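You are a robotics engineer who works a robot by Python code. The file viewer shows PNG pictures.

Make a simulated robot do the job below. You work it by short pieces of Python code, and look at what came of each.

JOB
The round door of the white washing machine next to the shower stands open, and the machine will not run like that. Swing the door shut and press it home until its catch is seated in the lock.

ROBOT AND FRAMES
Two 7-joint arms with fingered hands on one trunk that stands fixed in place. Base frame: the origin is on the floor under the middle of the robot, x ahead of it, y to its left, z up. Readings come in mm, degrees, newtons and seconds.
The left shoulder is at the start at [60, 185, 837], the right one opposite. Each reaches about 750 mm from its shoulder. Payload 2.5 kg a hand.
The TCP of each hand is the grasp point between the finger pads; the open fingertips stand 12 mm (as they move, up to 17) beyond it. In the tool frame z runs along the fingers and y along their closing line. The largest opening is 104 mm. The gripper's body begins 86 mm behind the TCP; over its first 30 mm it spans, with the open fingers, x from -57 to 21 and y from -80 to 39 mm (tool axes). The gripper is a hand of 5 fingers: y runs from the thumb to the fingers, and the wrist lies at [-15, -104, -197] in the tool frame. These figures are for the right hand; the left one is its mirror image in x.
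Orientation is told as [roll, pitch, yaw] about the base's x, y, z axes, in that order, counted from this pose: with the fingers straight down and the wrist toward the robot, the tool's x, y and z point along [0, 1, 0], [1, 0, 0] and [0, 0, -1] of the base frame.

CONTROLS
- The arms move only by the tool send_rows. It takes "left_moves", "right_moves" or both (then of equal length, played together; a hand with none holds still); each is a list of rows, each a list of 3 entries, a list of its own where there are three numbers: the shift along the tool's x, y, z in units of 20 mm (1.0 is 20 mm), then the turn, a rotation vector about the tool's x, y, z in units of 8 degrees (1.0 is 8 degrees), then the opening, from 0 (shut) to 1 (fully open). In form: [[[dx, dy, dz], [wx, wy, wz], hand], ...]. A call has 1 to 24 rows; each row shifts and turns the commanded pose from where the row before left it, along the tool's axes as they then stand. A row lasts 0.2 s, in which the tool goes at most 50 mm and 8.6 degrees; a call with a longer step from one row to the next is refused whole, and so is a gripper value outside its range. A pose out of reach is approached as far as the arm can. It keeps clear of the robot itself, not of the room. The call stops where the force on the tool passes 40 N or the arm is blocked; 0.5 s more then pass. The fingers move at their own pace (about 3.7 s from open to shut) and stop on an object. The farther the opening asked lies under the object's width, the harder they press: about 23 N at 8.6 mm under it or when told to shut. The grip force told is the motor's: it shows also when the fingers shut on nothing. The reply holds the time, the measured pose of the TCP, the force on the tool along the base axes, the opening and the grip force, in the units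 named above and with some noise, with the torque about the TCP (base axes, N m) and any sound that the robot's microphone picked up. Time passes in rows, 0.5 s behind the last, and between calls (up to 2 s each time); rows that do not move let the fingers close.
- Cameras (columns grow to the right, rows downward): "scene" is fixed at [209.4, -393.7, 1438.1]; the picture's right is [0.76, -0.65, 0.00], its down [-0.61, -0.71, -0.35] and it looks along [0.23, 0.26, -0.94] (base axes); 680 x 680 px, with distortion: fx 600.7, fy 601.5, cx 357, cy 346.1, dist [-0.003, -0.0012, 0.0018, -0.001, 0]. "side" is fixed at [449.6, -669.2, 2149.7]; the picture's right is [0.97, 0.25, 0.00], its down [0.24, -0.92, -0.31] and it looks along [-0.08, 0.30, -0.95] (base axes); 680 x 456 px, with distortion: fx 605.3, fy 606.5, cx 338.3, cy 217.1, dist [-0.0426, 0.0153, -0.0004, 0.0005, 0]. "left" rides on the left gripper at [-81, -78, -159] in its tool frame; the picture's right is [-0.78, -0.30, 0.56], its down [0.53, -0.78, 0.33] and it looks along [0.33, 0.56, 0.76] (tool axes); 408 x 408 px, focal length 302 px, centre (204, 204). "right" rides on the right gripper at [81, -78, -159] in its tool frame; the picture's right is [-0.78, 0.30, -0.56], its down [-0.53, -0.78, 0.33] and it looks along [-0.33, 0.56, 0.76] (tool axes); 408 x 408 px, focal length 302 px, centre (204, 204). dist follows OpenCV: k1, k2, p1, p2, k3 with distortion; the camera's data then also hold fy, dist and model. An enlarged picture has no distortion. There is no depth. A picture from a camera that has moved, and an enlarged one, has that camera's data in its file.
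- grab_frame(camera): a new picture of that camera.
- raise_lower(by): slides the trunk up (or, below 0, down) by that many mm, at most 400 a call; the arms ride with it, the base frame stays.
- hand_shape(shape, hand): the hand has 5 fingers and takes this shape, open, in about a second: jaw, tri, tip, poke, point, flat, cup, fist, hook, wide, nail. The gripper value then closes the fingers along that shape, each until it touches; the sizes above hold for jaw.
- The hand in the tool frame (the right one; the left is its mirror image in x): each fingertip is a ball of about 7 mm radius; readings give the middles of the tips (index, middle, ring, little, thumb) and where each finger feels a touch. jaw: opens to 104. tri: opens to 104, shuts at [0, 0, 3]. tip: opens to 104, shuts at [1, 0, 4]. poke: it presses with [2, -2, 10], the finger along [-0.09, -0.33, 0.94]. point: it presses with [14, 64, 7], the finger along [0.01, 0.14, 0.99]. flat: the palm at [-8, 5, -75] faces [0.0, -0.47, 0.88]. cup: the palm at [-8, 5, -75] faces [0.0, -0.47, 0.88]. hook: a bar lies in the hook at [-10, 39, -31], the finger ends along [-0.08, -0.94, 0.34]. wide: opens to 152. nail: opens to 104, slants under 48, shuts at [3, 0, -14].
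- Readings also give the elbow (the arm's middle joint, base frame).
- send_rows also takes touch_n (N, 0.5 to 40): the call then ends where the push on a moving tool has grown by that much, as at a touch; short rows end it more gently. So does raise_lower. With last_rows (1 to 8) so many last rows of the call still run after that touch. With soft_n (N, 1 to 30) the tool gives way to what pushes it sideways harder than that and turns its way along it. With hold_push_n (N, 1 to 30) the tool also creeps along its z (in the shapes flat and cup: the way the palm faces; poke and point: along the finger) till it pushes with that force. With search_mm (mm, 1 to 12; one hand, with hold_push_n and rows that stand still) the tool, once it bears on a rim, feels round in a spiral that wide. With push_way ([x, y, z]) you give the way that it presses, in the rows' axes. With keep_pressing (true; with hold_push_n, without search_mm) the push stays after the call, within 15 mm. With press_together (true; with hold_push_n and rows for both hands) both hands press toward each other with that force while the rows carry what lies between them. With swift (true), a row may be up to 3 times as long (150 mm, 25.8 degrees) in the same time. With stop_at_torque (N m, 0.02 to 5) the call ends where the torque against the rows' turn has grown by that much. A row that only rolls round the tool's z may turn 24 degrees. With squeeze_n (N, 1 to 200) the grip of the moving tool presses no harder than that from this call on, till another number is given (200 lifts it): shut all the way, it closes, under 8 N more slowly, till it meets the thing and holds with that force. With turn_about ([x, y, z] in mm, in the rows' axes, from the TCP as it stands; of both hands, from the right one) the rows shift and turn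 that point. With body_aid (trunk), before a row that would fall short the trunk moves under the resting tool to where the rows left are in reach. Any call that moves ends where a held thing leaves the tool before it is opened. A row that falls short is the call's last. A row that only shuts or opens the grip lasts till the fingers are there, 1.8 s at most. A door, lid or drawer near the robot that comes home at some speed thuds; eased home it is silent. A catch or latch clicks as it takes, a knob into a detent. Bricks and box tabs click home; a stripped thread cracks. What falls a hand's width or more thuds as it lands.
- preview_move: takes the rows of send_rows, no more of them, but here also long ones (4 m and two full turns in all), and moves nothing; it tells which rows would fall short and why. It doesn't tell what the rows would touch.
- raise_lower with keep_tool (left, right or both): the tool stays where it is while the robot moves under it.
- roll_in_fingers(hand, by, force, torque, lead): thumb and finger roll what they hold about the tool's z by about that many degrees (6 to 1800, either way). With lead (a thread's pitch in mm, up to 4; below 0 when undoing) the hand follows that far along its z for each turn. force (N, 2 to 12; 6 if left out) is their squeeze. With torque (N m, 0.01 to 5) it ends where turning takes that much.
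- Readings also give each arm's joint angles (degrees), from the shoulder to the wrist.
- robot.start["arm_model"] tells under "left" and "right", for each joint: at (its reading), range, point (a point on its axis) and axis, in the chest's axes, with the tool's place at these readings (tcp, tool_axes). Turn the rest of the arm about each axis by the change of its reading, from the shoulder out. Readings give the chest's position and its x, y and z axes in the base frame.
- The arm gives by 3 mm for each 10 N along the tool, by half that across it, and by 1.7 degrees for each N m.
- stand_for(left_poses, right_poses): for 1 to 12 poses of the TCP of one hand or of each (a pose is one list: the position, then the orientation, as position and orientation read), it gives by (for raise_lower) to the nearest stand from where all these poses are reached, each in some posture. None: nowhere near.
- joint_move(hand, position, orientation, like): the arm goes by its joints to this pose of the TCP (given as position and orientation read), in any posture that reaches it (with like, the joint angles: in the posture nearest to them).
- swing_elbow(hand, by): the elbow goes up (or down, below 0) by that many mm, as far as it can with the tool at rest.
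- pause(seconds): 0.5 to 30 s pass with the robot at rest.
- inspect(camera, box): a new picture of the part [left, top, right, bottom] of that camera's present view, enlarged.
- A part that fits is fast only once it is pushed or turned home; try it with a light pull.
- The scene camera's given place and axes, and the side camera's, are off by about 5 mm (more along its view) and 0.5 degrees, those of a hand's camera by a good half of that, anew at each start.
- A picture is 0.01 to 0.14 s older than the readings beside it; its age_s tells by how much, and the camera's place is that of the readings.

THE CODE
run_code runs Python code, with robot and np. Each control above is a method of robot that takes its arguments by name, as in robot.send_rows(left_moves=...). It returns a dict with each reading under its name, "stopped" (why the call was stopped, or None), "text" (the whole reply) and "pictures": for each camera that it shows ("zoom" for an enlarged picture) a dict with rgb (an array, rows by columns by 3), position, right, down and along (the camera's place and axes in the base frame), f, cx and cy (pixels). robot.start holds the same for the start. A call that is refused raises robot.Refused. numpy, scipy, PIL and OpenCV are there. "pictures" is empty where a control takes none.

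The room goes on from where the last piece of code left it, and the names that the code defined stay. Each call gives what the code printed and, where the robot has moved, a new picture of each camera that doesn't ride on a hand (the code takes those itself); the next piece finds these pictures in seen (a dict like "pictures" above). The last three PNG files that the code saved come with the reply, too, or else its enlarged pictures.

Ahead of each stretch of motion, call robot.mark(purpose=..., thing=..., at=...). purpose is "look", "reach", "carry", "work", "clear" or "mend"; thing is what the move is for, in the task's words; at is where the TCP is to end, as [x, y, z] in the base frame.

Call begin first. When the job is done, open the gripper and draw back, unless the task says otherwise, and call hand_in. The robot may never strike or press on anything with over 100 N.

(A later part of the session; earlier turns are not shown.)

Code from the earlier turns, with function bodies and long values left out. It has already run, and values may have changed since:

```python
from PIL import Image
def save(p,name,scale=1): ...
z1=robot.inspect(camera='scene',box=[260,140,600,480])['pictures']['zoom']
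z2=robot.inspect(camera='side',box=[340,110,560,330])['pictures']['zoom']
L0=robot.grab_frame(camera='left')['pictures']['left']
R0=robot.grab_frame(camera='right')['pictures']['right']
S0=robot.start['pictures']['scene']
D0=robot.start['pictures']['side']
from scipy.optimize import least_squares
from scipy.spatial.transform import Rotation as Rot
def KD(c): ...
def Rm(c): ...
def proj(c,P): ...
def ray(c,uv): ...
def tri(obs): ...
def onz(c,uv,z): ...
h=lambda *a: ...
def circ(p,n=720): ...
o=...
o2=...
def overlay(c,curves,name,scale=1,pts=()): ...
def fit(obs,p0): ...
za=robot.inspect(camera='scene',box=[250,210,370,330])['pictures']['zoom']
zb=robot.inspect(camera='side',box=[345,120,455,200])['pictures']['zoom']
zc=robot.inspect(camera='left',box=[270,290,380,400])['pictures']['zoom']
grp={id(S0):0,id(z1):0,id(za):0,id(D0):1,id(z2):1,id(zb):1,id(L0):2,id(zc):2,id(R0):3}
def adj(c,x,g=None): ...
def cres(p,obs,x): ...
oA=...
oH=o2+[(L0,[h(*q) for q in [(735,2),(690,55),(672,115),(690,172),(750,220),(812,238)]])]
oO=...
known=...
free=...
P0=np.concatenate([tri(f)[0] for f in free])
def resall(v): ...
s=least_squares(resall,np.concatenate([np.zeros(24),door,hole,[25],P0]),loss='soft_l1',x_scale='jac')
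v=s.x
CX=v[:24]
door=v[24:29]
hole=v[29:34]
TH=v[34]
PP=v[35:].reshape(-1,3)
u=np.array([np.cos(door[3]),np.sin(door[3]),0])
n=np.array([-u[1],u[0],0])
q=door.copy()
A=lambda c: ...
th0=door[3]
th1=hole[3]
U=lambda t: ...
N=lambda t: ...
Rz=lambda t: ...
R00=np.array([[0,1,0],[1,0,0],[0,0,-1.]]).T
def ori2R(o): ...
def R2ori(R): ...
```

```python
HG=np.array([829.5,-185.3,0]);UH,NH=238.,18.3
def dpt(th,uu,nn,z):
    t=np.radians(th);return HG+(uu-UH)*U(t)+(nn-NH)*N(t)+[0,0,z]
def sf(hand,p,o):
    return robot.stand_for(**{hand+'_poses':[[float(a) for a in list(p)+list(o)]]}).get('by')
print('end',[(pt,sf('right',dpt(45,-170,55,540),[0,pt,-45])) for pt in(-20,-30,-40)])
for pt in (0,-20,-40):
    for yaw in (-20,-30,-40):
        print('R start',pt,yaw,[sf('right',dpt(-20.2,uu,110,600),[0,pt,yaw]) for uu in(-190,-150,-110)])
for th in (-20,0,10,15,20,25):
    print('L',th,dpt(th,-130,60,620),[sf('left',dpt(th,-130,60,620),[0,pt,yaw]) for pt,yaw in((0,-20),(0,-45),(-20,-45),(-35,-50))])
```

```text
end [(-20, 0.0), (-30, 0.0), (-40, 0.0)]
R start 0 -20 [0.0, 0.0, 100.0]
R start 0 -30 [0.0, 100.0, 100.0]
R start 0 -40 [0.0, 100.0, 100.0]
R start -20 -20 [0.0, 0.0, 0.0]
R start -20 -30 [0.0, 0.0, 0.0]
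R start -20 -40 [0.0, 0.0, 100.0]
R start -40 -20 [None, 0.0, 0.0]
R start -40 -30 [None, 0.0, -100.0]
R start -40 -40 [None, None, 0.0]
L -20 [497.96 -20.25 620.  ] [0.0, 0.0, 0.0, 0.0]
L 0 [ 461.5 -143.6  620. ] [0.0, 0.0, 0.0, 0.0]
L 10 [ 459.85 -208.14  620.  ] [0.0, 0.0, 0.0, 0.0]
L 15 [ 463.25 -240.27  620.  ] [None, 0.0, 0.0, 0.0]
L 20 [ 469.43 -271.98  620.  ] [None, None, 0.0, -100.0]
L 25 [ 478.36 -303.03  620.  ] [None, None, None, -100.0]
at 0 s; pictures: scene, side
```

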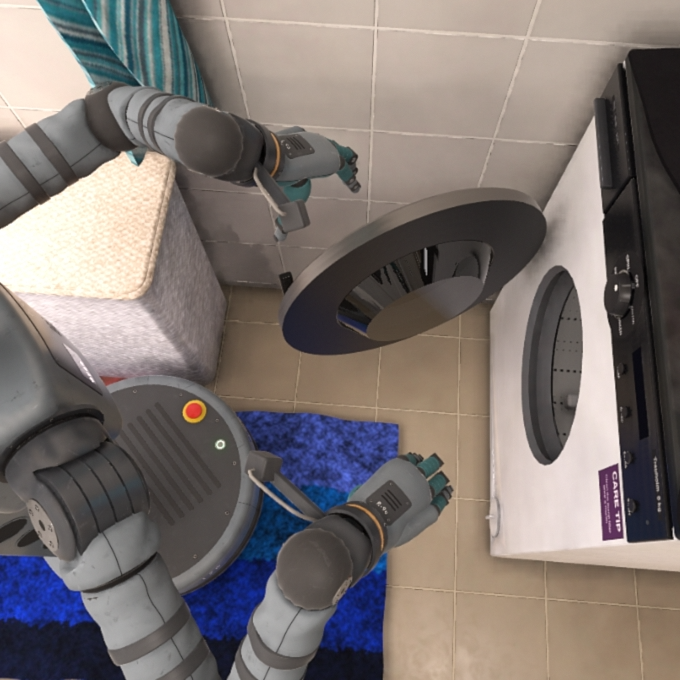

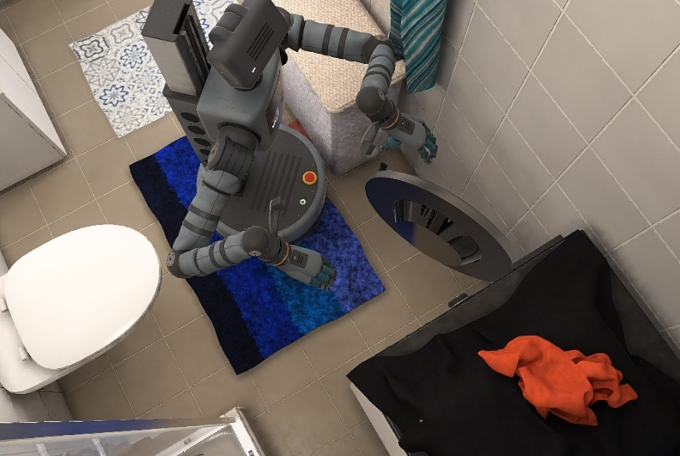

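```python
from scipy.interpolate import CubicSpline,PchipInterpolator
def rows_from(p,R,poses,g=1.0):
    rows=[];p=np.array(p,float)
    for i,(q,Q) in enumerate(poses):
        gi=g[i] if hasattr(g,'__len__') else g
        rows.append([(R.T@(q-p)/20).tolist(),(np.degrees(Rot.from_matrix(R.T@Q).as_rotvec())/8).tolist(),float(gi)]);p,R=np.array(q,float),Q
    return rows
def spline(keys,nrow,ease=True):
    P=np.array([k[0] for k in keys],float);O=np.array([k[1] for k in keys],float)
    s=np.r_[0,np.cumsum(np.linalg.norm(np.diff(P,axis=0),axis=1))];s/=s[-1]
    cp=CubicSpline(s,P,bc_type='natural');co=PchipInterpolator(s,O)
    t=np.arange(1,nrow+1)/nrow
    if ease:t=0.25*t+0.75*(3*t**2-2*t**3)
    return [(cp(a),ori2R(co(a))) for a in t]
FIST=[((12,27,-68),12),((-8,29,-66),12),((-27,27,-69),12),((-45,20,-75),12),((8,18,-24),10),((-9,20,-22),10),((-27,18,-26),10),((-44,14,-39),10),((-42,-10,-95),16),((-40,-40,-120),18),((15,-35,-70),14),((-15,-70,-152),38),((-15,-104,-197),46),((81,-78,-159),26)]
def door_dist(P,th,T=29):
    t=np.radians(th);d=P-dpt(th,0,0,464);a,b,c=d@U(t),d@N(t),d[2]
    dr=np.hypot(a,c)-247.5;dn=max(-b,b-T);d1=np.hypot(max(dr,0),max(dn,0))+min(max(dr,dn),0)
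    e=np.array([abs(a+216)-10,abs(b-35)-6,abs(c)-142]);d2=np.linalg.norm(np.maximum(e,0))+min(e.max(),0)
    return d1,d2
def seg(P,a,b):
    a=np.array(a,float);b=np.array(b,float);t=np.clip((P-a)@(b-a)/((b-a)@(b-a)),0,1);return np.linalg.norm(P-a-t*(b-a))
def clear(p,R,th):
    S=[(p+R@np.array(c,float),r) for c,r in FIST]
    dd=np.array([np.array(door_dist(P,th))-r for P,r in S])
    la=min(min(seg(P,(60,185,837),(330,190,831))-52,seg(P,(330,190,831),(352,-22,967))-48,seg(P,(352,-22,967),(490,-25,835))-45,seg(P,(410,-45,860),(400,-41,767))-14,seg(P,(490,-25,835),(518,-25,767))-35)-r for P,r in S)
    def ham(P):
        d=P-np.array([227,128,555]);e=np.array([d@U(-np.pi/4),-d@U(np.pi/4),d[2]]);return np.linalg.norm(np.maximum(e,0))
    return np.array([dd[:,0].min(),dd[:,0].argmin(),dd[:,1].min(),la,min(ham(P)-r for P,r in S),min((762-P[0]-P[1])/2**.5-r for P,r in S)]).round(0)
p0=np.array(robot.start['right_position']);Rr0=ori2R(robot.start['right_orientation'])
T0=-20.2
keys=[(p0,(0,0,0)),(dpt(T0,-292,-30,590),(0,-18,-12)),(dpt(T0,-258,90,560),(0,-24,-24)),(dpt(T0,-205,118,550),(0,-25,-30)),(dpt(T0,-150,112,545),(0,-25,-35))]
app=spline(keys,18)
for p,R in app:print(p.round(0),R2ori(R).round(0),clear(p,R,T0),(p+R@[-15,-104,-197]).round(0))
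arc=[(dpt(t,-140,nn,545),ori2R([0,pt,yw])) for t,nn,pt,yw in((-15,75,-25,-36),(0,70,-28,-38),(15,62,-30,-41),(30,55,-33,-43),(45,48,-35,-45))]
print(robot.preview_move(right_moves=rows_from(p0,Rr0,app+arc))['text'])
```

```text
[ 293. -352.  696.] [-0. -1. -0.] [308.   4. 347. 232. 473. 541.] [ 187. -367.  892.]
[ 292. -334.  690.] [ 0. -2. -0.] [293.   4. 330. 223. 453. 531.] [ 181. -349.  883.]
[ 290. -310.  680.] [ 0. -3. -0.] [272.   4. 307. 213. 428. 516.] [ 175. -324.  871.]
[ 288. -282.  669.] [ 0. -5. -1.] [247.   4. 279. 202. 396. 499.] [ 167. -294.  857.]
[ 287. -249.  657.] [ 0. -7. -2.] [219.   4. 247. 193. 360. 478.] [ 160. -259.  840.]
[ 287. -212.  644.] [ 0. -9. -3.] [188.   4. 212. 168. 320. 454.] [ 153. -219.  822.]
[ 290. -173.  630.] [  0. -11.  -5.] [156.   4. 176. 142. 278. 427.] [ 148. -176.  803.]
[ 294. -133.  616.] [  0. -13.  -7.] [123.   4. 138. 121. 234. 397.] [ 147. -129.  783.]
[303. -91. 603.] [  0. -16. -10.] [ 92.   4. 101. 107. 191. 363.] [149. -80. 764.]
[315. -49. 590.] [  0. -18. -12.] [ 68.   4.  68.  98. 152. 324.] [156. -30. 746.]
[332.  -8. 579.] [  0. -20. -15.] [ 55.   5.  47.  79. 122. 277.] [168.  21. 728.]
[355.  27. 569.] [ -0. -22. -19.] [ 46.   5.  35.  72. 106. 227.] [188.  69. 712.]
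[384.  51. 561.] [ -0. -24. -23.] [ 40.   6.  26.  59.  91. 180.] [217. 106. 699.]
[417.  62. 555.] [  0. -25. -27.] [ 36.   7.  19.  57.  88. 140.] [252. 129. 690.]
[447.  61. 550.] [  0. -25. -30.] [ 36.   7.  24.  58.  88. 111.] [286. 137. 685.]
[471.  53. 547.] [  0. -25. -32.] [37.  7. 27. 61. 93. 94.] [313. 135. 682.]
[487.  43. 546.] [  0. -25. -34.] [33.  3. 30. 64. 99. 84.] [332. 130. 680.]
[498.  37. 545.] [  0. -25. -35.] [ 31.   3.  32.  67. 104.  79.] [344. 126. 680.]
right hand would fall short: row 3, 4, 5, 6, 7, 8, 9, 10, 11, 12, 13, 14, 15, 16, 17, 18, 19, 20, 21, 22 (row 3: joint 4 at its end (1 is at the shoulder); short by 19.0 mm and 1.0 degrees; another posture of the arm reaches the last pose; with body_aid the robot looks for a place from which the rows are in reach)
right fingertips at the last pose, as now bent (base frame): [[580.0, -460.0, 578.0], [569.0, -473.0, 578.0], [555.0, -483.0, 581.0], [536.0, -485.0, 595.0], [507.0, -396.0, 511.0]]
at 0 s; pictures: scene, side
```

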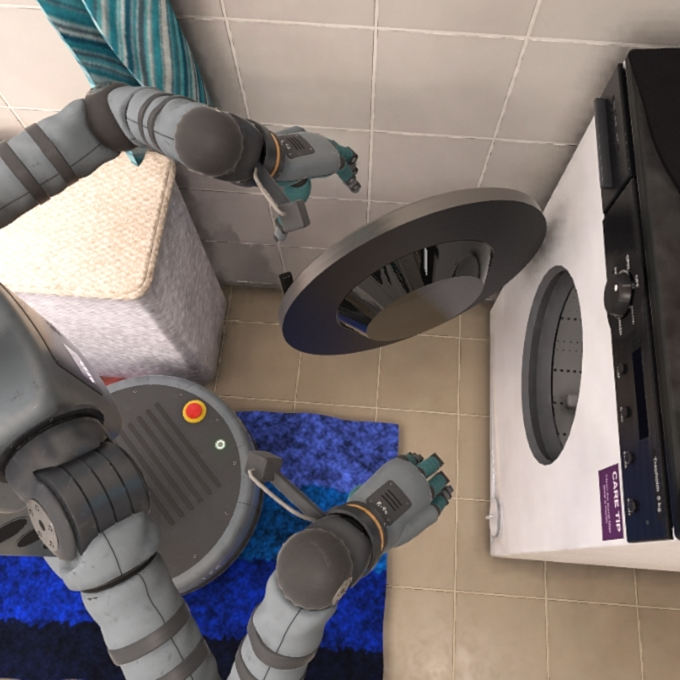

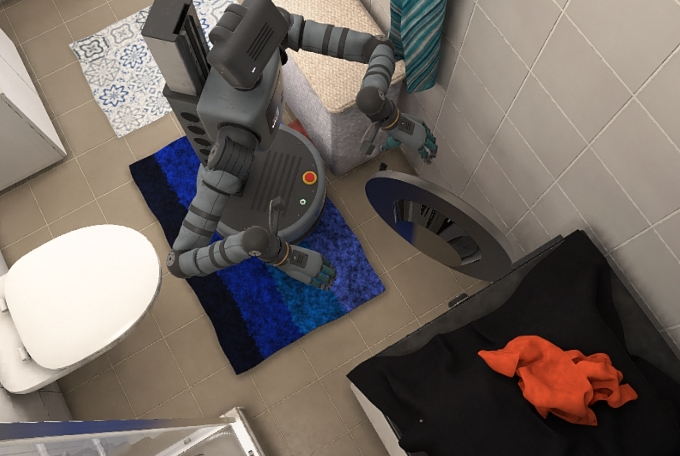

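```python
def trial(keys,arc,n=18,show=True):
    app=spline(keys,n)
    if show:
        for p,R in app:
            w=p+R@[-15,-104,-197];print(p.round(0),R2ori(R).round(0),clear(p,R,T0),w.round(0),np.linalg.norm(w-[60,-185,837]).round(0))
    print(robot.preview_move(right_moves=rows_from(p0,Rr0,app+arc))['text'].split('\n')[0]);return app
arc=[(dpt(t,-140,nn,z),ori2R([0,pt,yw])) for t,nn,z,pt,yw in((-15,75,535,-12,-31),(0,70,535,-15,-30),(15,62,535,-20,-32),(30,55,540,-27,-38),(45,48,545,-33,-45))]
keys=[(p0,(0,0,0)),((328,-215,605),(0,-1,-4)),(dpt(T0,-280,-20,545),(0,-4,-12)),(dpt(T0,-252,92,535),(0,-8,-21)),(dpt(T0,-203,117,535),(0,-10,-26)),(dpt(T0,-150,112,535),(0,-12,-31))]
app=trial(keys,arc)
```

```text
[ 297. -353.  694.] [-0. -0. -0.] [307.   4. 347. 231. 473. 539.] [ 193. -368.  891.] 232.0
[ 302. -338.  683.] [-0. -0. -0.] [289.   0. 328. 220. 453. 524.] [ 198. -352.  880.] 221.0
[ 309. -317.  668.] [ 0. -0. -1.] [265.   0. 303. 208. 428. 505.] [ 204. -330.  865.] 207.0
[ 316. -292.  651.] [ 0. -0. -2.] [237.   0. 274. 194. 396. 483.] [ 211. -304.  848.] 192.0
[ 323. -263.  632.] [ 0. -1. -2.] [205.   0. 240. 167. 361. 458.] [ 216. -273.  828.] 180.0
[ 327. -229.  613.] [ 0. -1. -4.] [171.   0. 205. 140. 322. 431.] [ 220. -238.  808.] 170.0
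[ 328. -192.  594.] [ 0. -1. -5.] [137.   0. 169. 121. 280. 405.] [ 219. -198.  788.] 167.0
[ 325. -153.  576.] [-0. -2. -6.] [103.   0. 130. 113. 236. 379.] [ 214. -155.  770.] 171.0
[ 324. -110.  561.] [ 0. -3. -8.] [ 70.   4.  91. 119. 193. 348.] [ 210. -109.  754.] 188.0
[326. -67. 550.] [  0.  -3. -11.] [ 39.   4.  54. 120. 155. 312.] [209. -60. 740.] 217.0
[336. -23. 542.] [  0.  -5. -13.] [ 24.   5.  27. 100. 128. 270.] [216. -10. 730.] 258.0
[355.  17. 537.] [  0.  -6. -16.] [ 20.   5.  17.  82. 115. 224.] [232.  37. 723.] 303.0
[382.  45. 535.] [ -0.  -7. -20.] [ 20.   7.  10.  64. 110. 179.] [256.  75. 717.] 346.0
[415.  59. 535.] [ -0.  -9. -23.] [ 22.   7.   8.  52. 111. 141.] [286.  97. 714.] 382.0
[446.  60. 535.] [  0. -10. -26.] [ 30.   3.  19.  49. 120. 113.] [317. 106. 711.] 408.0
[470.  52. 535.] [  0. -11. -28.] [ 31.   3.  28.  51. 131.  97.] [340. 105. 709.] 423.0
[487.  43. 535.] [  0. -12. -30.] [ 28.   3.  27.  57. 143.  88.] [357. 100. 707.] 432.0
[498.  37. 535.] [  0. -12. -31.] [ 26.   3.  29.  62. 148.  83.] [368.  97. 706.] 438.0
right hand would fall short: row 4, 5, 6, 7, 8, 9, 10, 11, 12, 13, 14, 15, 16, 17, 18, 19 (row 4: joint 4 at its end (1 is at the shoulder); short by 22.0 mm and 1.0 degrees; another posture of the arm reaches the last pose; with body_aid the robot looks for a place from which the rows are in reach)
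at 0 s; pictures: scene, side
```

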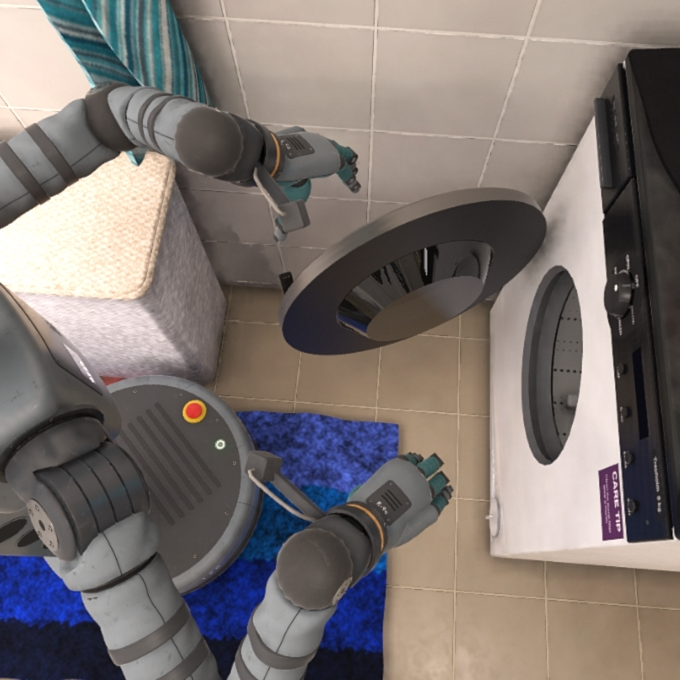

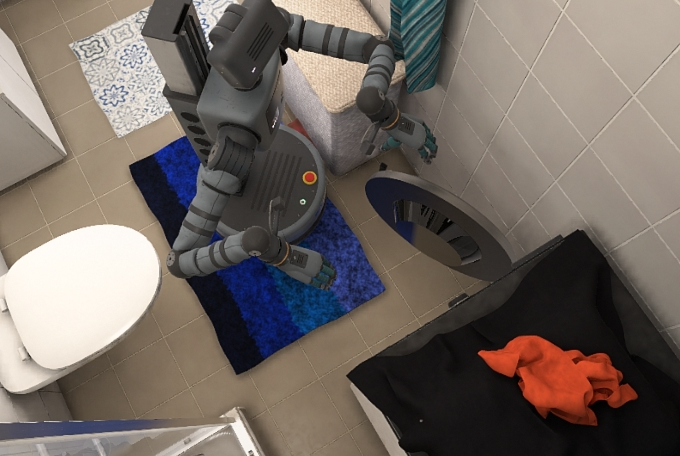

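```python
arc=[(dpt(t,-145,nn,z),ori2R([0,pt,yw])) for t,nn,z,pt,yw in((-15,75,510,-15,-31),(0,70,515,-17,-30),(15,62,520,-22,-32),(30,55,530,-27,-38),(45,48,535,-33,-45))]
keys=[(p0,(0,0,0)),((338,-300,585),(0,-4,-2)),((345,-185,515),(0,-8,-5)),(dpt(T0,-285,-20,495),(0,-10,-12)),(dpt(T0,-258,97,500),(0,-12,-21)),(dpt(T0,-205,120,505),(0,-14,-26)),(dpt(T0,-150,112,510),(0,-15,-31))]
app=trial(keys,arc)
pl0=np.array(robot.start['left_position']);Rl0=ori2R(robot.start['left_orientation'])
la=[(dpt(T0,-130,95,720),ori2R([0,-5,-25]))]+[(dpt(t,-135,nn,600),ori2R([0,pt,yw])) for t,nn,pt,yw in((-20,90,-10,-45),(-10,55,-15,-47),(0,55,-20,-48),(10,55,-25,-50),(15,55,-27,-50),(20,55,-30,-50))]
print(robot.preview_move(left_moves=rows_from(pl0,Rl0,la))['text'].split('\n')[0])
```

```text
[ 299. -358.  689.] [ 0. -0. -0.] [309.   0. 349. 237. 473. 541.] [ 193. -373.  885.] 235.0
[ 307. -350.  669.] [ 0. -1. -0.] [295.   0. 335. 236. 455. 531.] [ 199. -364.  865.] 229.0
[ 317. -339.  645.] [-0. -2. -1.] [277.   0. 316. 233. 431. 517.] [ 206. -353.  838.] 222.0
[ 327. -323.  616.] [ 0. -3. -1.] [255.   0. 293. 213. 401. 499.] [ 214. -336.  807.] 217.0
[ 338. -300.  586.] [ 0. -4. -2.] [229.   0. 256. 191. 365. 476.] [ 220. -311.  775.] 213.0
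[ 345. -268.  557.] [ 0. -5. -3.] [197.   0. 216. 170. 322. 450.] [ 223. -277.  743.] 209.0
[ 348. -227.  532.] [-0. -7. -4.] [159.   0. 176. 154. 272. 420.] [ 221. -234.  716.] 207.0
[ 344. -181.  514.] [-0. -8. -5.] [117.   0. 146. 149. 219. 391.] [ 213. -185.  694.] 209.0
[ 334. -133.  502.] [ 0. -9. -7.] [ 77.   0. 106. 157. 167. 365.] [ 200. -132.  681.] 216.0
[325. -85. 497.] [  0.  -9. -10.] [ 43.   0.  70. 167. 118. 336.] [190. -77. 674.] 235.0
[326. -35. 495.] [ -0. -10. -12.] [ 23.   4.  44. 152.  78. 295.] [189. -21. 671.] 267.0
[342.  12. 496.] [  0. -11. -16.] [ 20.   5.  33. 126.  62. 244.] [204.  35. 670.] 311.0
[370.  47. 498.] [  0. -11. -19.] [ 20.   7.  23.  98.  61. 192.] [232.  79. 671.] 356.0
[406.  64. 501.] [ -0. -12. -22.] [ 24.   7.  15.  84.  67. 148.] [267. 105. 671.] 393.0
[441.  65. 504.] [ -0. -14. -25.] [ 33.   3.  21.  79.  79. 117.] [301. 115. 671.] 419.0
[468.  55. 507.] [  0. -14. -28.] [34.  3. 25. 79. 97. 99.] [328. 112. 672.] 433.0
[486.  44. 509.] [  0. -15. -30.] [ 30.   3.  23.  82. 109.  90.] [348. 106. 673.] 441.0
[498.  37. 510.] [ -0. -15. -31.] [ 27.   3.  23.  85. 117.  85.] [360. 102. 673.] 446.0
right hand would fall short: row 14 (row 14: the arm would meet the robot's body; short by 28.0 mm and 2.0 degrees; another posture of the arm reaches the last pose; with body_aid the robot looks for a place from which the rows are in reach)
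every row is in reach
at 0 s; pictures: scene, side
```

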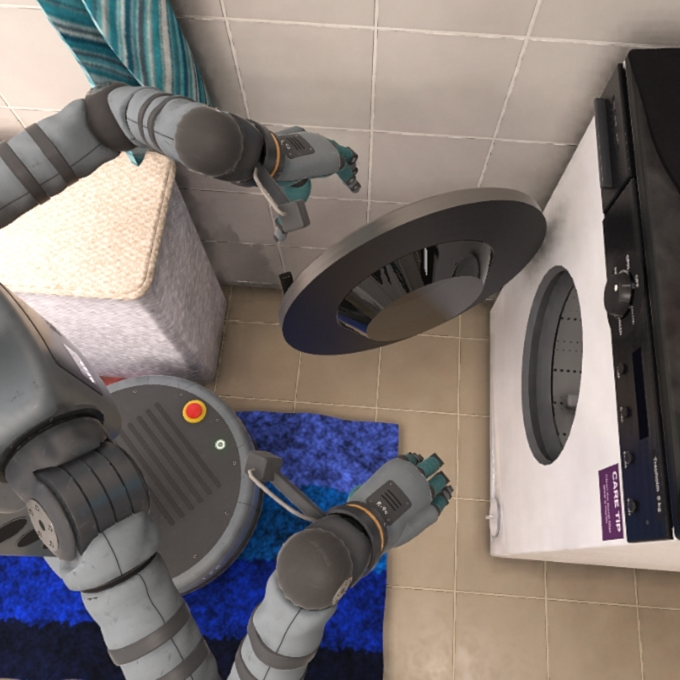

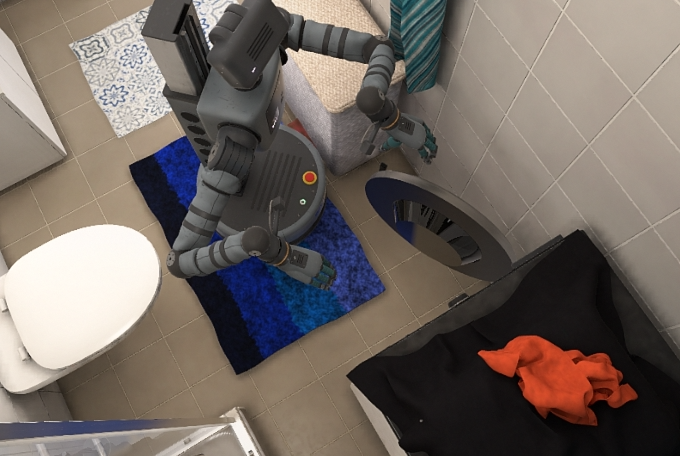

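```python
zt=robot.inspect(camera='side',box=[300,0,500,134])['pictures']['zoom'];save(zt,'a.png',1.5)
zu=robot.inspect(camera='scene',box=[20,0,260,240])['pictures']['zoom'];save(zu,'b.png',1)
print(tri([(A(S0),h(275,331)),(A(D0),(410,93))]),tri([(A(L0),h(250,805)),(A(D0),(410,93))]),tri([(A(L0),h(195,717)),(A(D0),(436,85))]),tri([(A(L0),h(250,805)),(A(S0),h(275,331))]))
```

```text
(array([388.4, 257.8, 607.8]), [array([34.9,  3.2]), array([-11.7, -14.5])]) (array([430.4, 220. , 608.8]), [array([ 0.2, -0.8]), array([-0.3, -0.2])]) (array([497.9, 265.2, 607. ]), [array([ 0.1, -0.4]), array([-0.1, -0.1])]) (array([460. , 695.3, 152.4]), [array([ 4.5, 12.6]), array([  9.8, -10.2])])
at 0 s; pictures: a.png, b.png
```

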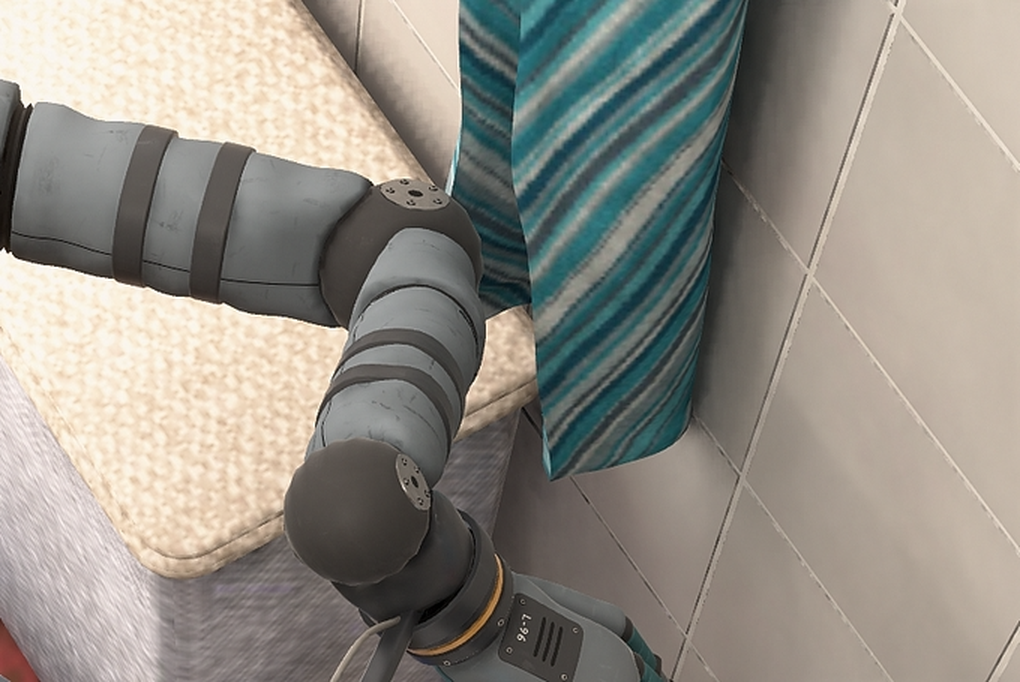

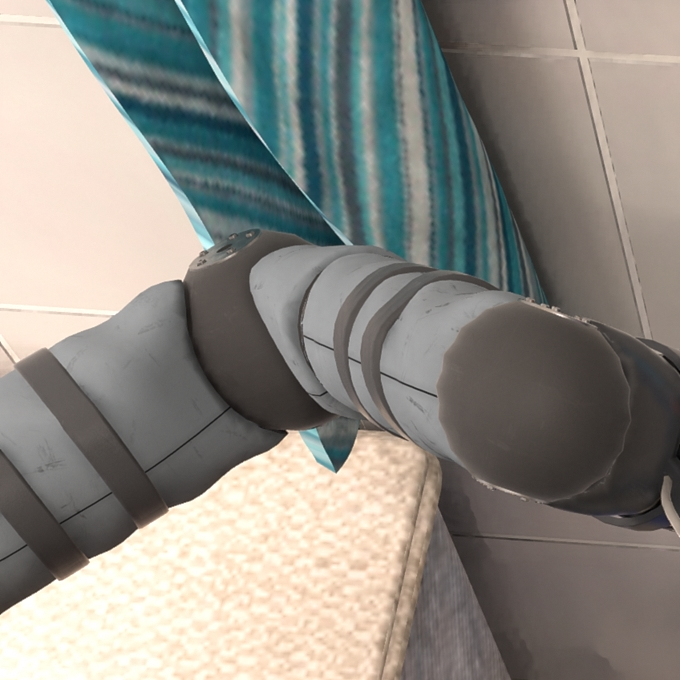

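```python
print('towel fold 2',onz(A(S0),h(275,331),608))
LJ=[((-6,58,3),7),((-8,62,-14),9),((-10,57,-38),10),((-12,27,-68),12),((11.5,59,4),7),((11,64,-13),9),((28,60,-1),7),((44,57,-19),7),((-1,-60,2),8),((-4,-56,-30),12),((-5,-35,-80),20),((-81,-78,-159),26)]
IT=np.array([-6,58,3.])
def lpose(th,gap,o,uu=-108,z=645):
    R=ori2R(o);lo,hi=20.,120.
    for _ in range(20):
        m=(lo+hi)/2;p=dpt(th,uu,m,z)-R@IT
        d=min(min(door_dist(p+R@np.array(c,float),th))-r for c,r in LJ)
        if d>0:hi=m
        else:lo=m
    return dpt(th,uu,hi+gap,z)-R@IT,R
sm=lambda t:3*t**2-2*t**3
pre=lpose(T0,24,(0,0,-3))
NR=6
reachL=[(pl0+(pre[0]-pl0)*np.array([min(1,s*1.3),min(1,s*1.3),s]),ori2R((0,0,-3*s))) for s in sm(np.arange(1,NR+1)/NR)]
TE=26;NP=18
pushL=[];ths=[]
for t in np.arange(1,NP+1)/NP:
    s=0.15*t+0.85*sm(t);th=(T0-4)+(TE-T0+4)*s;ths.append(th)
    pushL.append(lpose(th,0,(0,-25*s**1.3,-3-45*s)))
for (p,R),th in zip(reachL+pushL,[T0]*NR+[max(T0,a) for a in ths]):
    d=np.array([min(door_dist(p+R@np.array(c,float),th))-r for c,r in LJ]);w=p+R@[15,-104,-197]
    print(round(th,1),p.round(0),R2ori(R).round(0),d.round(0),w.round(0))
print(robot.preview_move(left_moves=rows_from(pl0,Rl0,reachL+pushL))['text'])
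```

```text
towel fold 2 [348.6 299.7 608. ]
-20.2 [460. -38. 760.] [ 0.  0. -0.] [ 58.  71.  93. 128.  65.  76.  78. 102. 110. 129. 155. 237.] [356. -22. 958.]
-20.2 [461. -31. 738.] [ 0.  0. -1.] [ 41.  52.  73. 107.  51.  61.  66.  90.  93. 112. 136. 216.] [357. -14. 935.]
-20.2 [462. -21. 709.] [ 0.  0. -2.] [ 27.  33.  50.  82.  42.  48.  60.  81.  72.  89. 111. 190.] [359.  -4. 906.]
-20.2 [464. -12. 680.] [ 0.  0. -2.] [ 31.  28.  34.  58.  48.  47.  64.  80.  53.  68.  88. 164.] [361.   7. 876.]
-20.2 [464. -11. 657.] [ 0.  0. -3.] [ 31.  29.  25.  40.  48.  47.  64.  79.  38.  52.  70. 145.] [361.   9. 854.]
-20.2 [464. -11. 648.] [ 0.  0. -3.] [ 31.  28.  24.  33.  48.  47.  64.  79.  32.  46.  63. 138.] [361.   9. 845.]
-20.2 [464. -15. 648.] [ 0. -0. -4.] [ 26.  24.  19.  30.  43.  42.  60.  74.  31.  44.  61. 139.] [361.   6. 845.]
-20.2 [460. -22. 648.] [-0. -0. -5.] [ 17.  15.  10.  28.  35.  33.  51.  65.  31.  45.  62. 142.] [357.   2. 844.]
-19.8 [455. -32. 647.] [ 0. -1. -7.] [  7.   4.   0.  27.  25.  23.  41.  56.  30.  46.  63. 147.] [350.  -4. 842.]
-17.1 [450. -44. 646.] [ 0. -2. -9.] [  7.   4.   0.  28.  25.  23.  41.  57.  28.  46.  63. 148.] [343. -11. 839.]
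-14.1 [444. -59. 645.] [  0.  -3. -12.] [  7.   3.   0.  29.  25.  22.  41.  57.  26.  47.  64. 149.] [335. -21. 836.]
-10.6 [439. -77. 643.] [  0.  -5. -15.] [  7.   2.   0.  30.  24.  21.  40.  57.  26.  49.  65. 150.] [328. -31. 831.]
-6.9 [436. -96. 642.] [  0.  -6. -18.] [  6.   1.   0.  31.  23.  19.  39.  55.  32.  53.  67. 153.] [322. -42. 826.]
-3.1 [ 434. -118.  640.] [  0.  -8. -22.] [  4.   0.   0.  33.  21.  17.  36.  53.  40.  56.  69. 154.] [318. -55. 820.]
0.9 [ 434. -139.  638.] [  0. -10. -26.] [  4.   0.   2.  35.  19.  16.  34.  51.  51.  62.  73. 154.] [316. -66. 813.]
4.9 [ 436. -160.  636.] [  0. -12. -29.] [  4.   0.   3.  37.  18.  15.  31.  48.  61.  69.  77. 155.] [318. -77. 806.]
8.7 [ 440. -181.  633.] [  0. -14. -33.] [  3.   0.   5.  40.  16.  13.  28.  45.  72.  77.  82. 156.] [321. -88. 798.]
12.4 [ 445. -202.  631.] [  0. -17. -36.] [  3.   0.   7.  42.  13.  11.  25.  41.  82.  86.  86. 157.] [327. -99. 790.]
15.9 [ 452. -221.  629.] [  0. -19. -39.] [  2.   0.   8.  45.  11.   9.  21.  37.  91.  93.  91. 160.] [ 335. -108.  783.]
18.9 [ 459. -239.  627.] [  0. -21. -42.] [  1.   0.  10.  47.   9.   7.  17.  33.  99. 100.  94. 164.] [ 344. -117.  775.]
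21.6 [ 466. -253.  626.] [  0. -22. -44.] [  0.   0.  11.  49.   6.   6.  14.  29. 101. 104.  97. 169.] [ 354. -124.  769.]
23.7 [ 472. -265.  625.] [  0. -24. -46.] [  0.   0.  12.  50.   5.   5.  12.  26. 103. 106. 100. 173.] [ 362. -129.  764.]
25.2 [ 477. -273.  624.] [  0. -24. -47.] [  0.   1.  13.  51.   4.   4.  10.  25. 103. 108. 102. 175.] [ 368. -133.  760.]
26.0 [ 479. -277.  623.] [ -0. -25. -48.] [  0.   1.  13.  52.   4.   4.   9.  24. 104. 108. 102. 177.] [ 372. -135.  758.]
every row is in reach
left fingertips at the last pose, as now bent (base frame): [[509.0, -320.0, 647.0], [523.0, -310.0, 646.0], [535.0, -298.0, 650.0], [539.0, -280.0, 666.0], [443.0, -237.0, 598.0]]
at 0 s; pictures: scene, side
```

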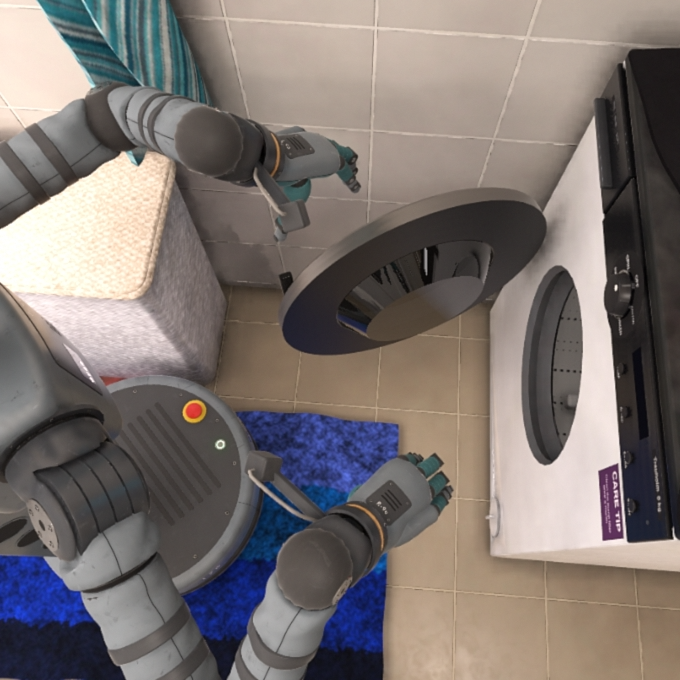

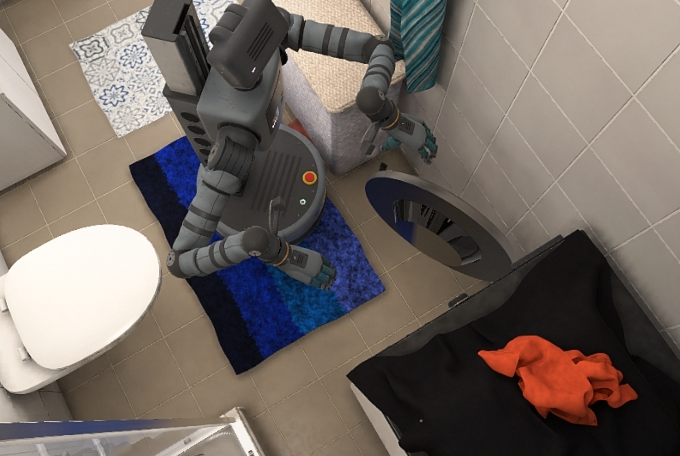

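```python
robot.mark(purpose='reach',thing='round door of the washing machine',at=pre[0].round(1).tolist())
r=robot.send_rows(left_moves=rows_from(pl0,Rl0,reachL));print(r['text'])
L1=robot.grab_frame(camera='left')['pictures']['left'];save(L1,'l.png',2)
z=robot.inspect(camera='side',box=[320,20,560,240])['pictures']['zoom'];save(z,'a.png',1.5)
```

```text
clock: 2.3
left_position: [461.2, -11.0, 648.5]
left_orientation: [0.2, -0.1, -3.0]
left_contact_force: [0.7, -0.8, 0.3]
left_wrist_torque: [0.03, 0.0, 0.02]
left_gripper_width: 103.5
left_grasp_force: 0.0
left_shape: jaw
left_fingertips: [[-6.1, 58.0, 2.8], [11.5, 58.7, 4.4], [28.1, 60.2, -0.6], [43.7, 57.4, -18.9], [-0.8, -59.5, 2.3]]
left_joint angles: [77.6, 19.3, -74.2, 107.5, 44.8, -97.0, 75.3]
left_elbow: [317.0, 258.2, 787.7]
right_position: [293.7, -362.5, 700.7]
right_orientation: [0.1, 0.1, 0.0]
right_contact_force: [-0.4, -0.6, 0.1]
right_wrist_torque: [0.04, 0.04, 0.01]
right_gripper_width: 103.9
right_grasp_force: 0.1
right_shape: jaw
right_fingertips: [[6.2, 58.1, 3.7], [-11.3, 59.4, 3.9], [-28.9, 59.0, 0.2], [-43.0, 56.7, -19.5], [-0.6, -58.7, 2.1]]
right_joint angles: [-33.6, 60.1, 70.6, 135.2, 81.6, -95.0, 16.4]
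right_elbow: [0.5, -430.7, 732.5]
left joints allow a turn about the tool's z of: [150.0, -110.0]
trunk travel left (down, up): [-392.0, 458.0]
chest position: [2.6, -0.5, 836.2]
chest axes: [[1.0, 0.0, -0.0027], [0.0, 1.0, 0.0017], [0.0027, -0.0017, 1.0]]
at 3 s; pictures: scene, side, l.png, a.png
```

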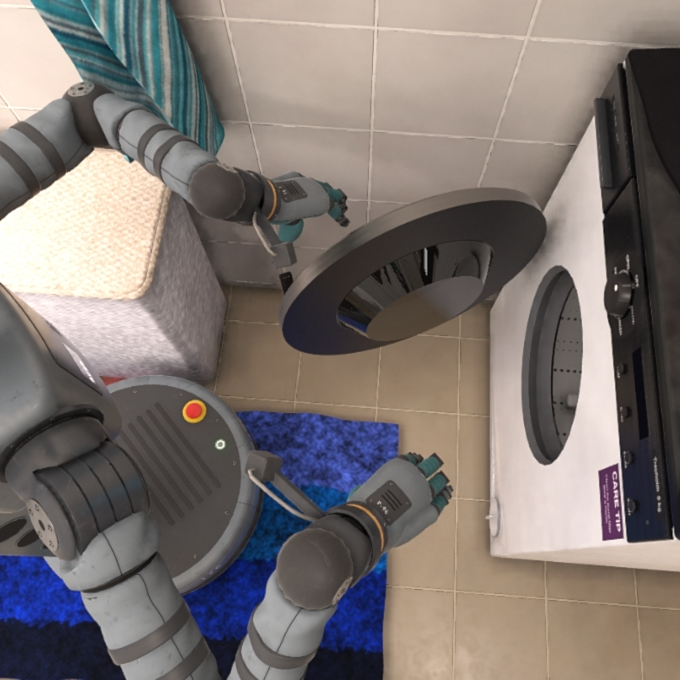

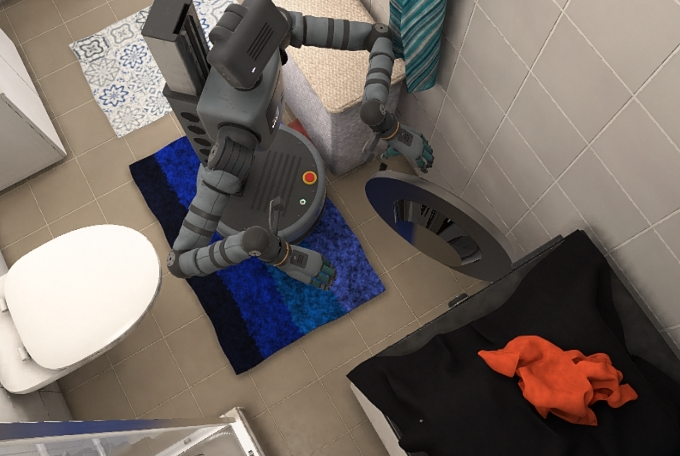

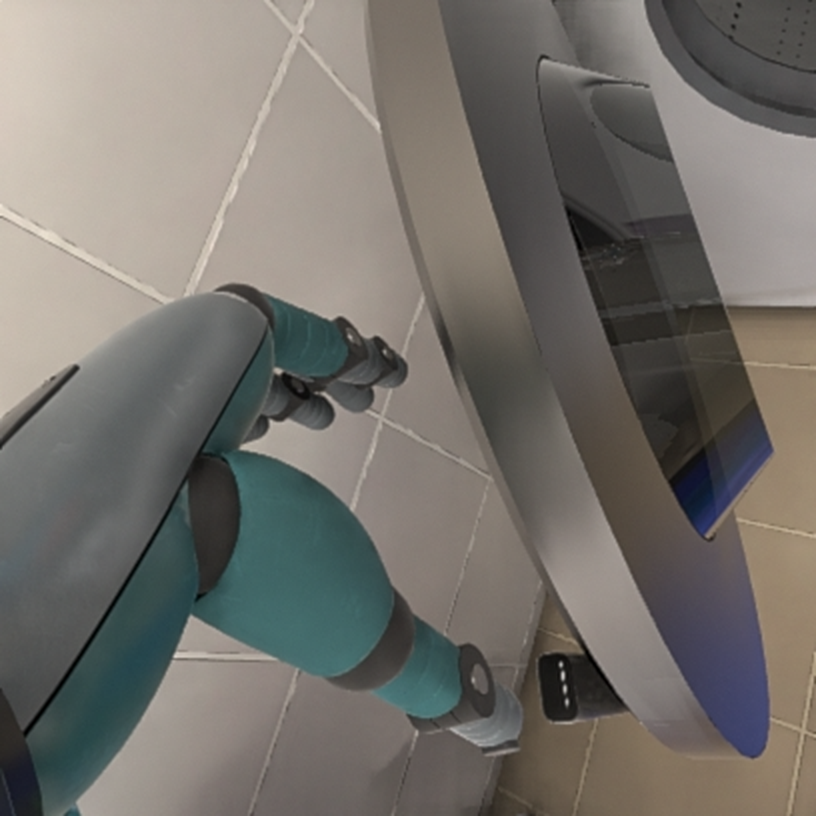

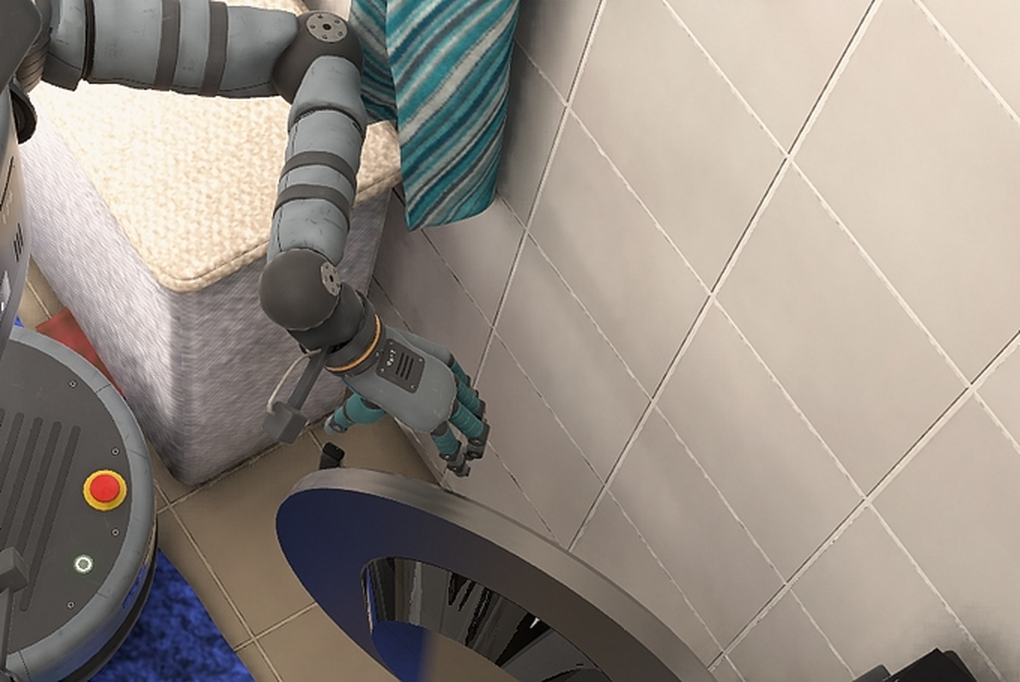

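```python
def brief(r,hands=('left','right')):
    print('stopped:',r['stopped'])
    for ln in r['text'].split('\n'):
        if any(k in ln for k in('fingertips','chest axes','joints allow','grasp_force')):continue
        if ln.startswith(('left_','right_')) and not ln.startswith(tuple(hands)):continue
        print(ln)
robot.mark(purpose='work',thing='round door of the washing machine',at=pushL[-1][0].round(1).tolist())
r=robot.send_rows(left_moves=rows_from(pre[0],pre[1],pushL));brief(r)
L2=robot.grab_frame(camera='left')['pictures']['left'];save(L2,'l.png',2)
R2=robot.grab_frame(camera='right')['pictures']['right'];save(R2,'r.png',2)
z3=robot.inspect(camera='scene',box=[300,180,640,520])['pictures']['zoom']
def doorc(th,nn=0,rad=247.5):return circ(np.r_[dpt(th,0,nn,464),np.radians(th),rad])
overlay(adj(z3,CX,0),[doorc(26),doorc(26,24)],'a.png',1.5,pts=[dpt(26,-216,35,606)])
```

```text
stopped: None
clock: 6.7
left_position: [477.8, -276.0, 624.4]
left_orientation: [0.1, -25.1, -48.0]
left_contact_force: [-0.3, 0.1, -0.6]
left_wrist_torque: [-0.02, 0.01, 0.01]
left_gripper_width: 103.9
left_shape: jaw
left_joint angles: [73.5, -10.5, -86.9, 71.8, 26.5, -43.3, 54.5]
left_elbow: [313.0, 115.6, 763.1]
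right_position: [293.7, -362.6, 700.7]
right_orientation: [0.0, 0.1, 0.0]
right_contact_force: [-0.1, -0.6, -0.8]
right_wrist_torque: [-0.04, 0.0, 0.01]
right_gripper_width: 103.9
right_shape: jaw
right_joint angles: [-33.6, 60.2, 70.6, 135.3, 81.6, -95.1, 16.7]
right_elbow: [-0.4, -427.1, 732.9]
trunk travel left (down, up): [-392.0, 458.0]
chest position: [2.2, -2.2, 836.8]
at 7 s; pictures: scene, side, l.png, r.png, a.png
```

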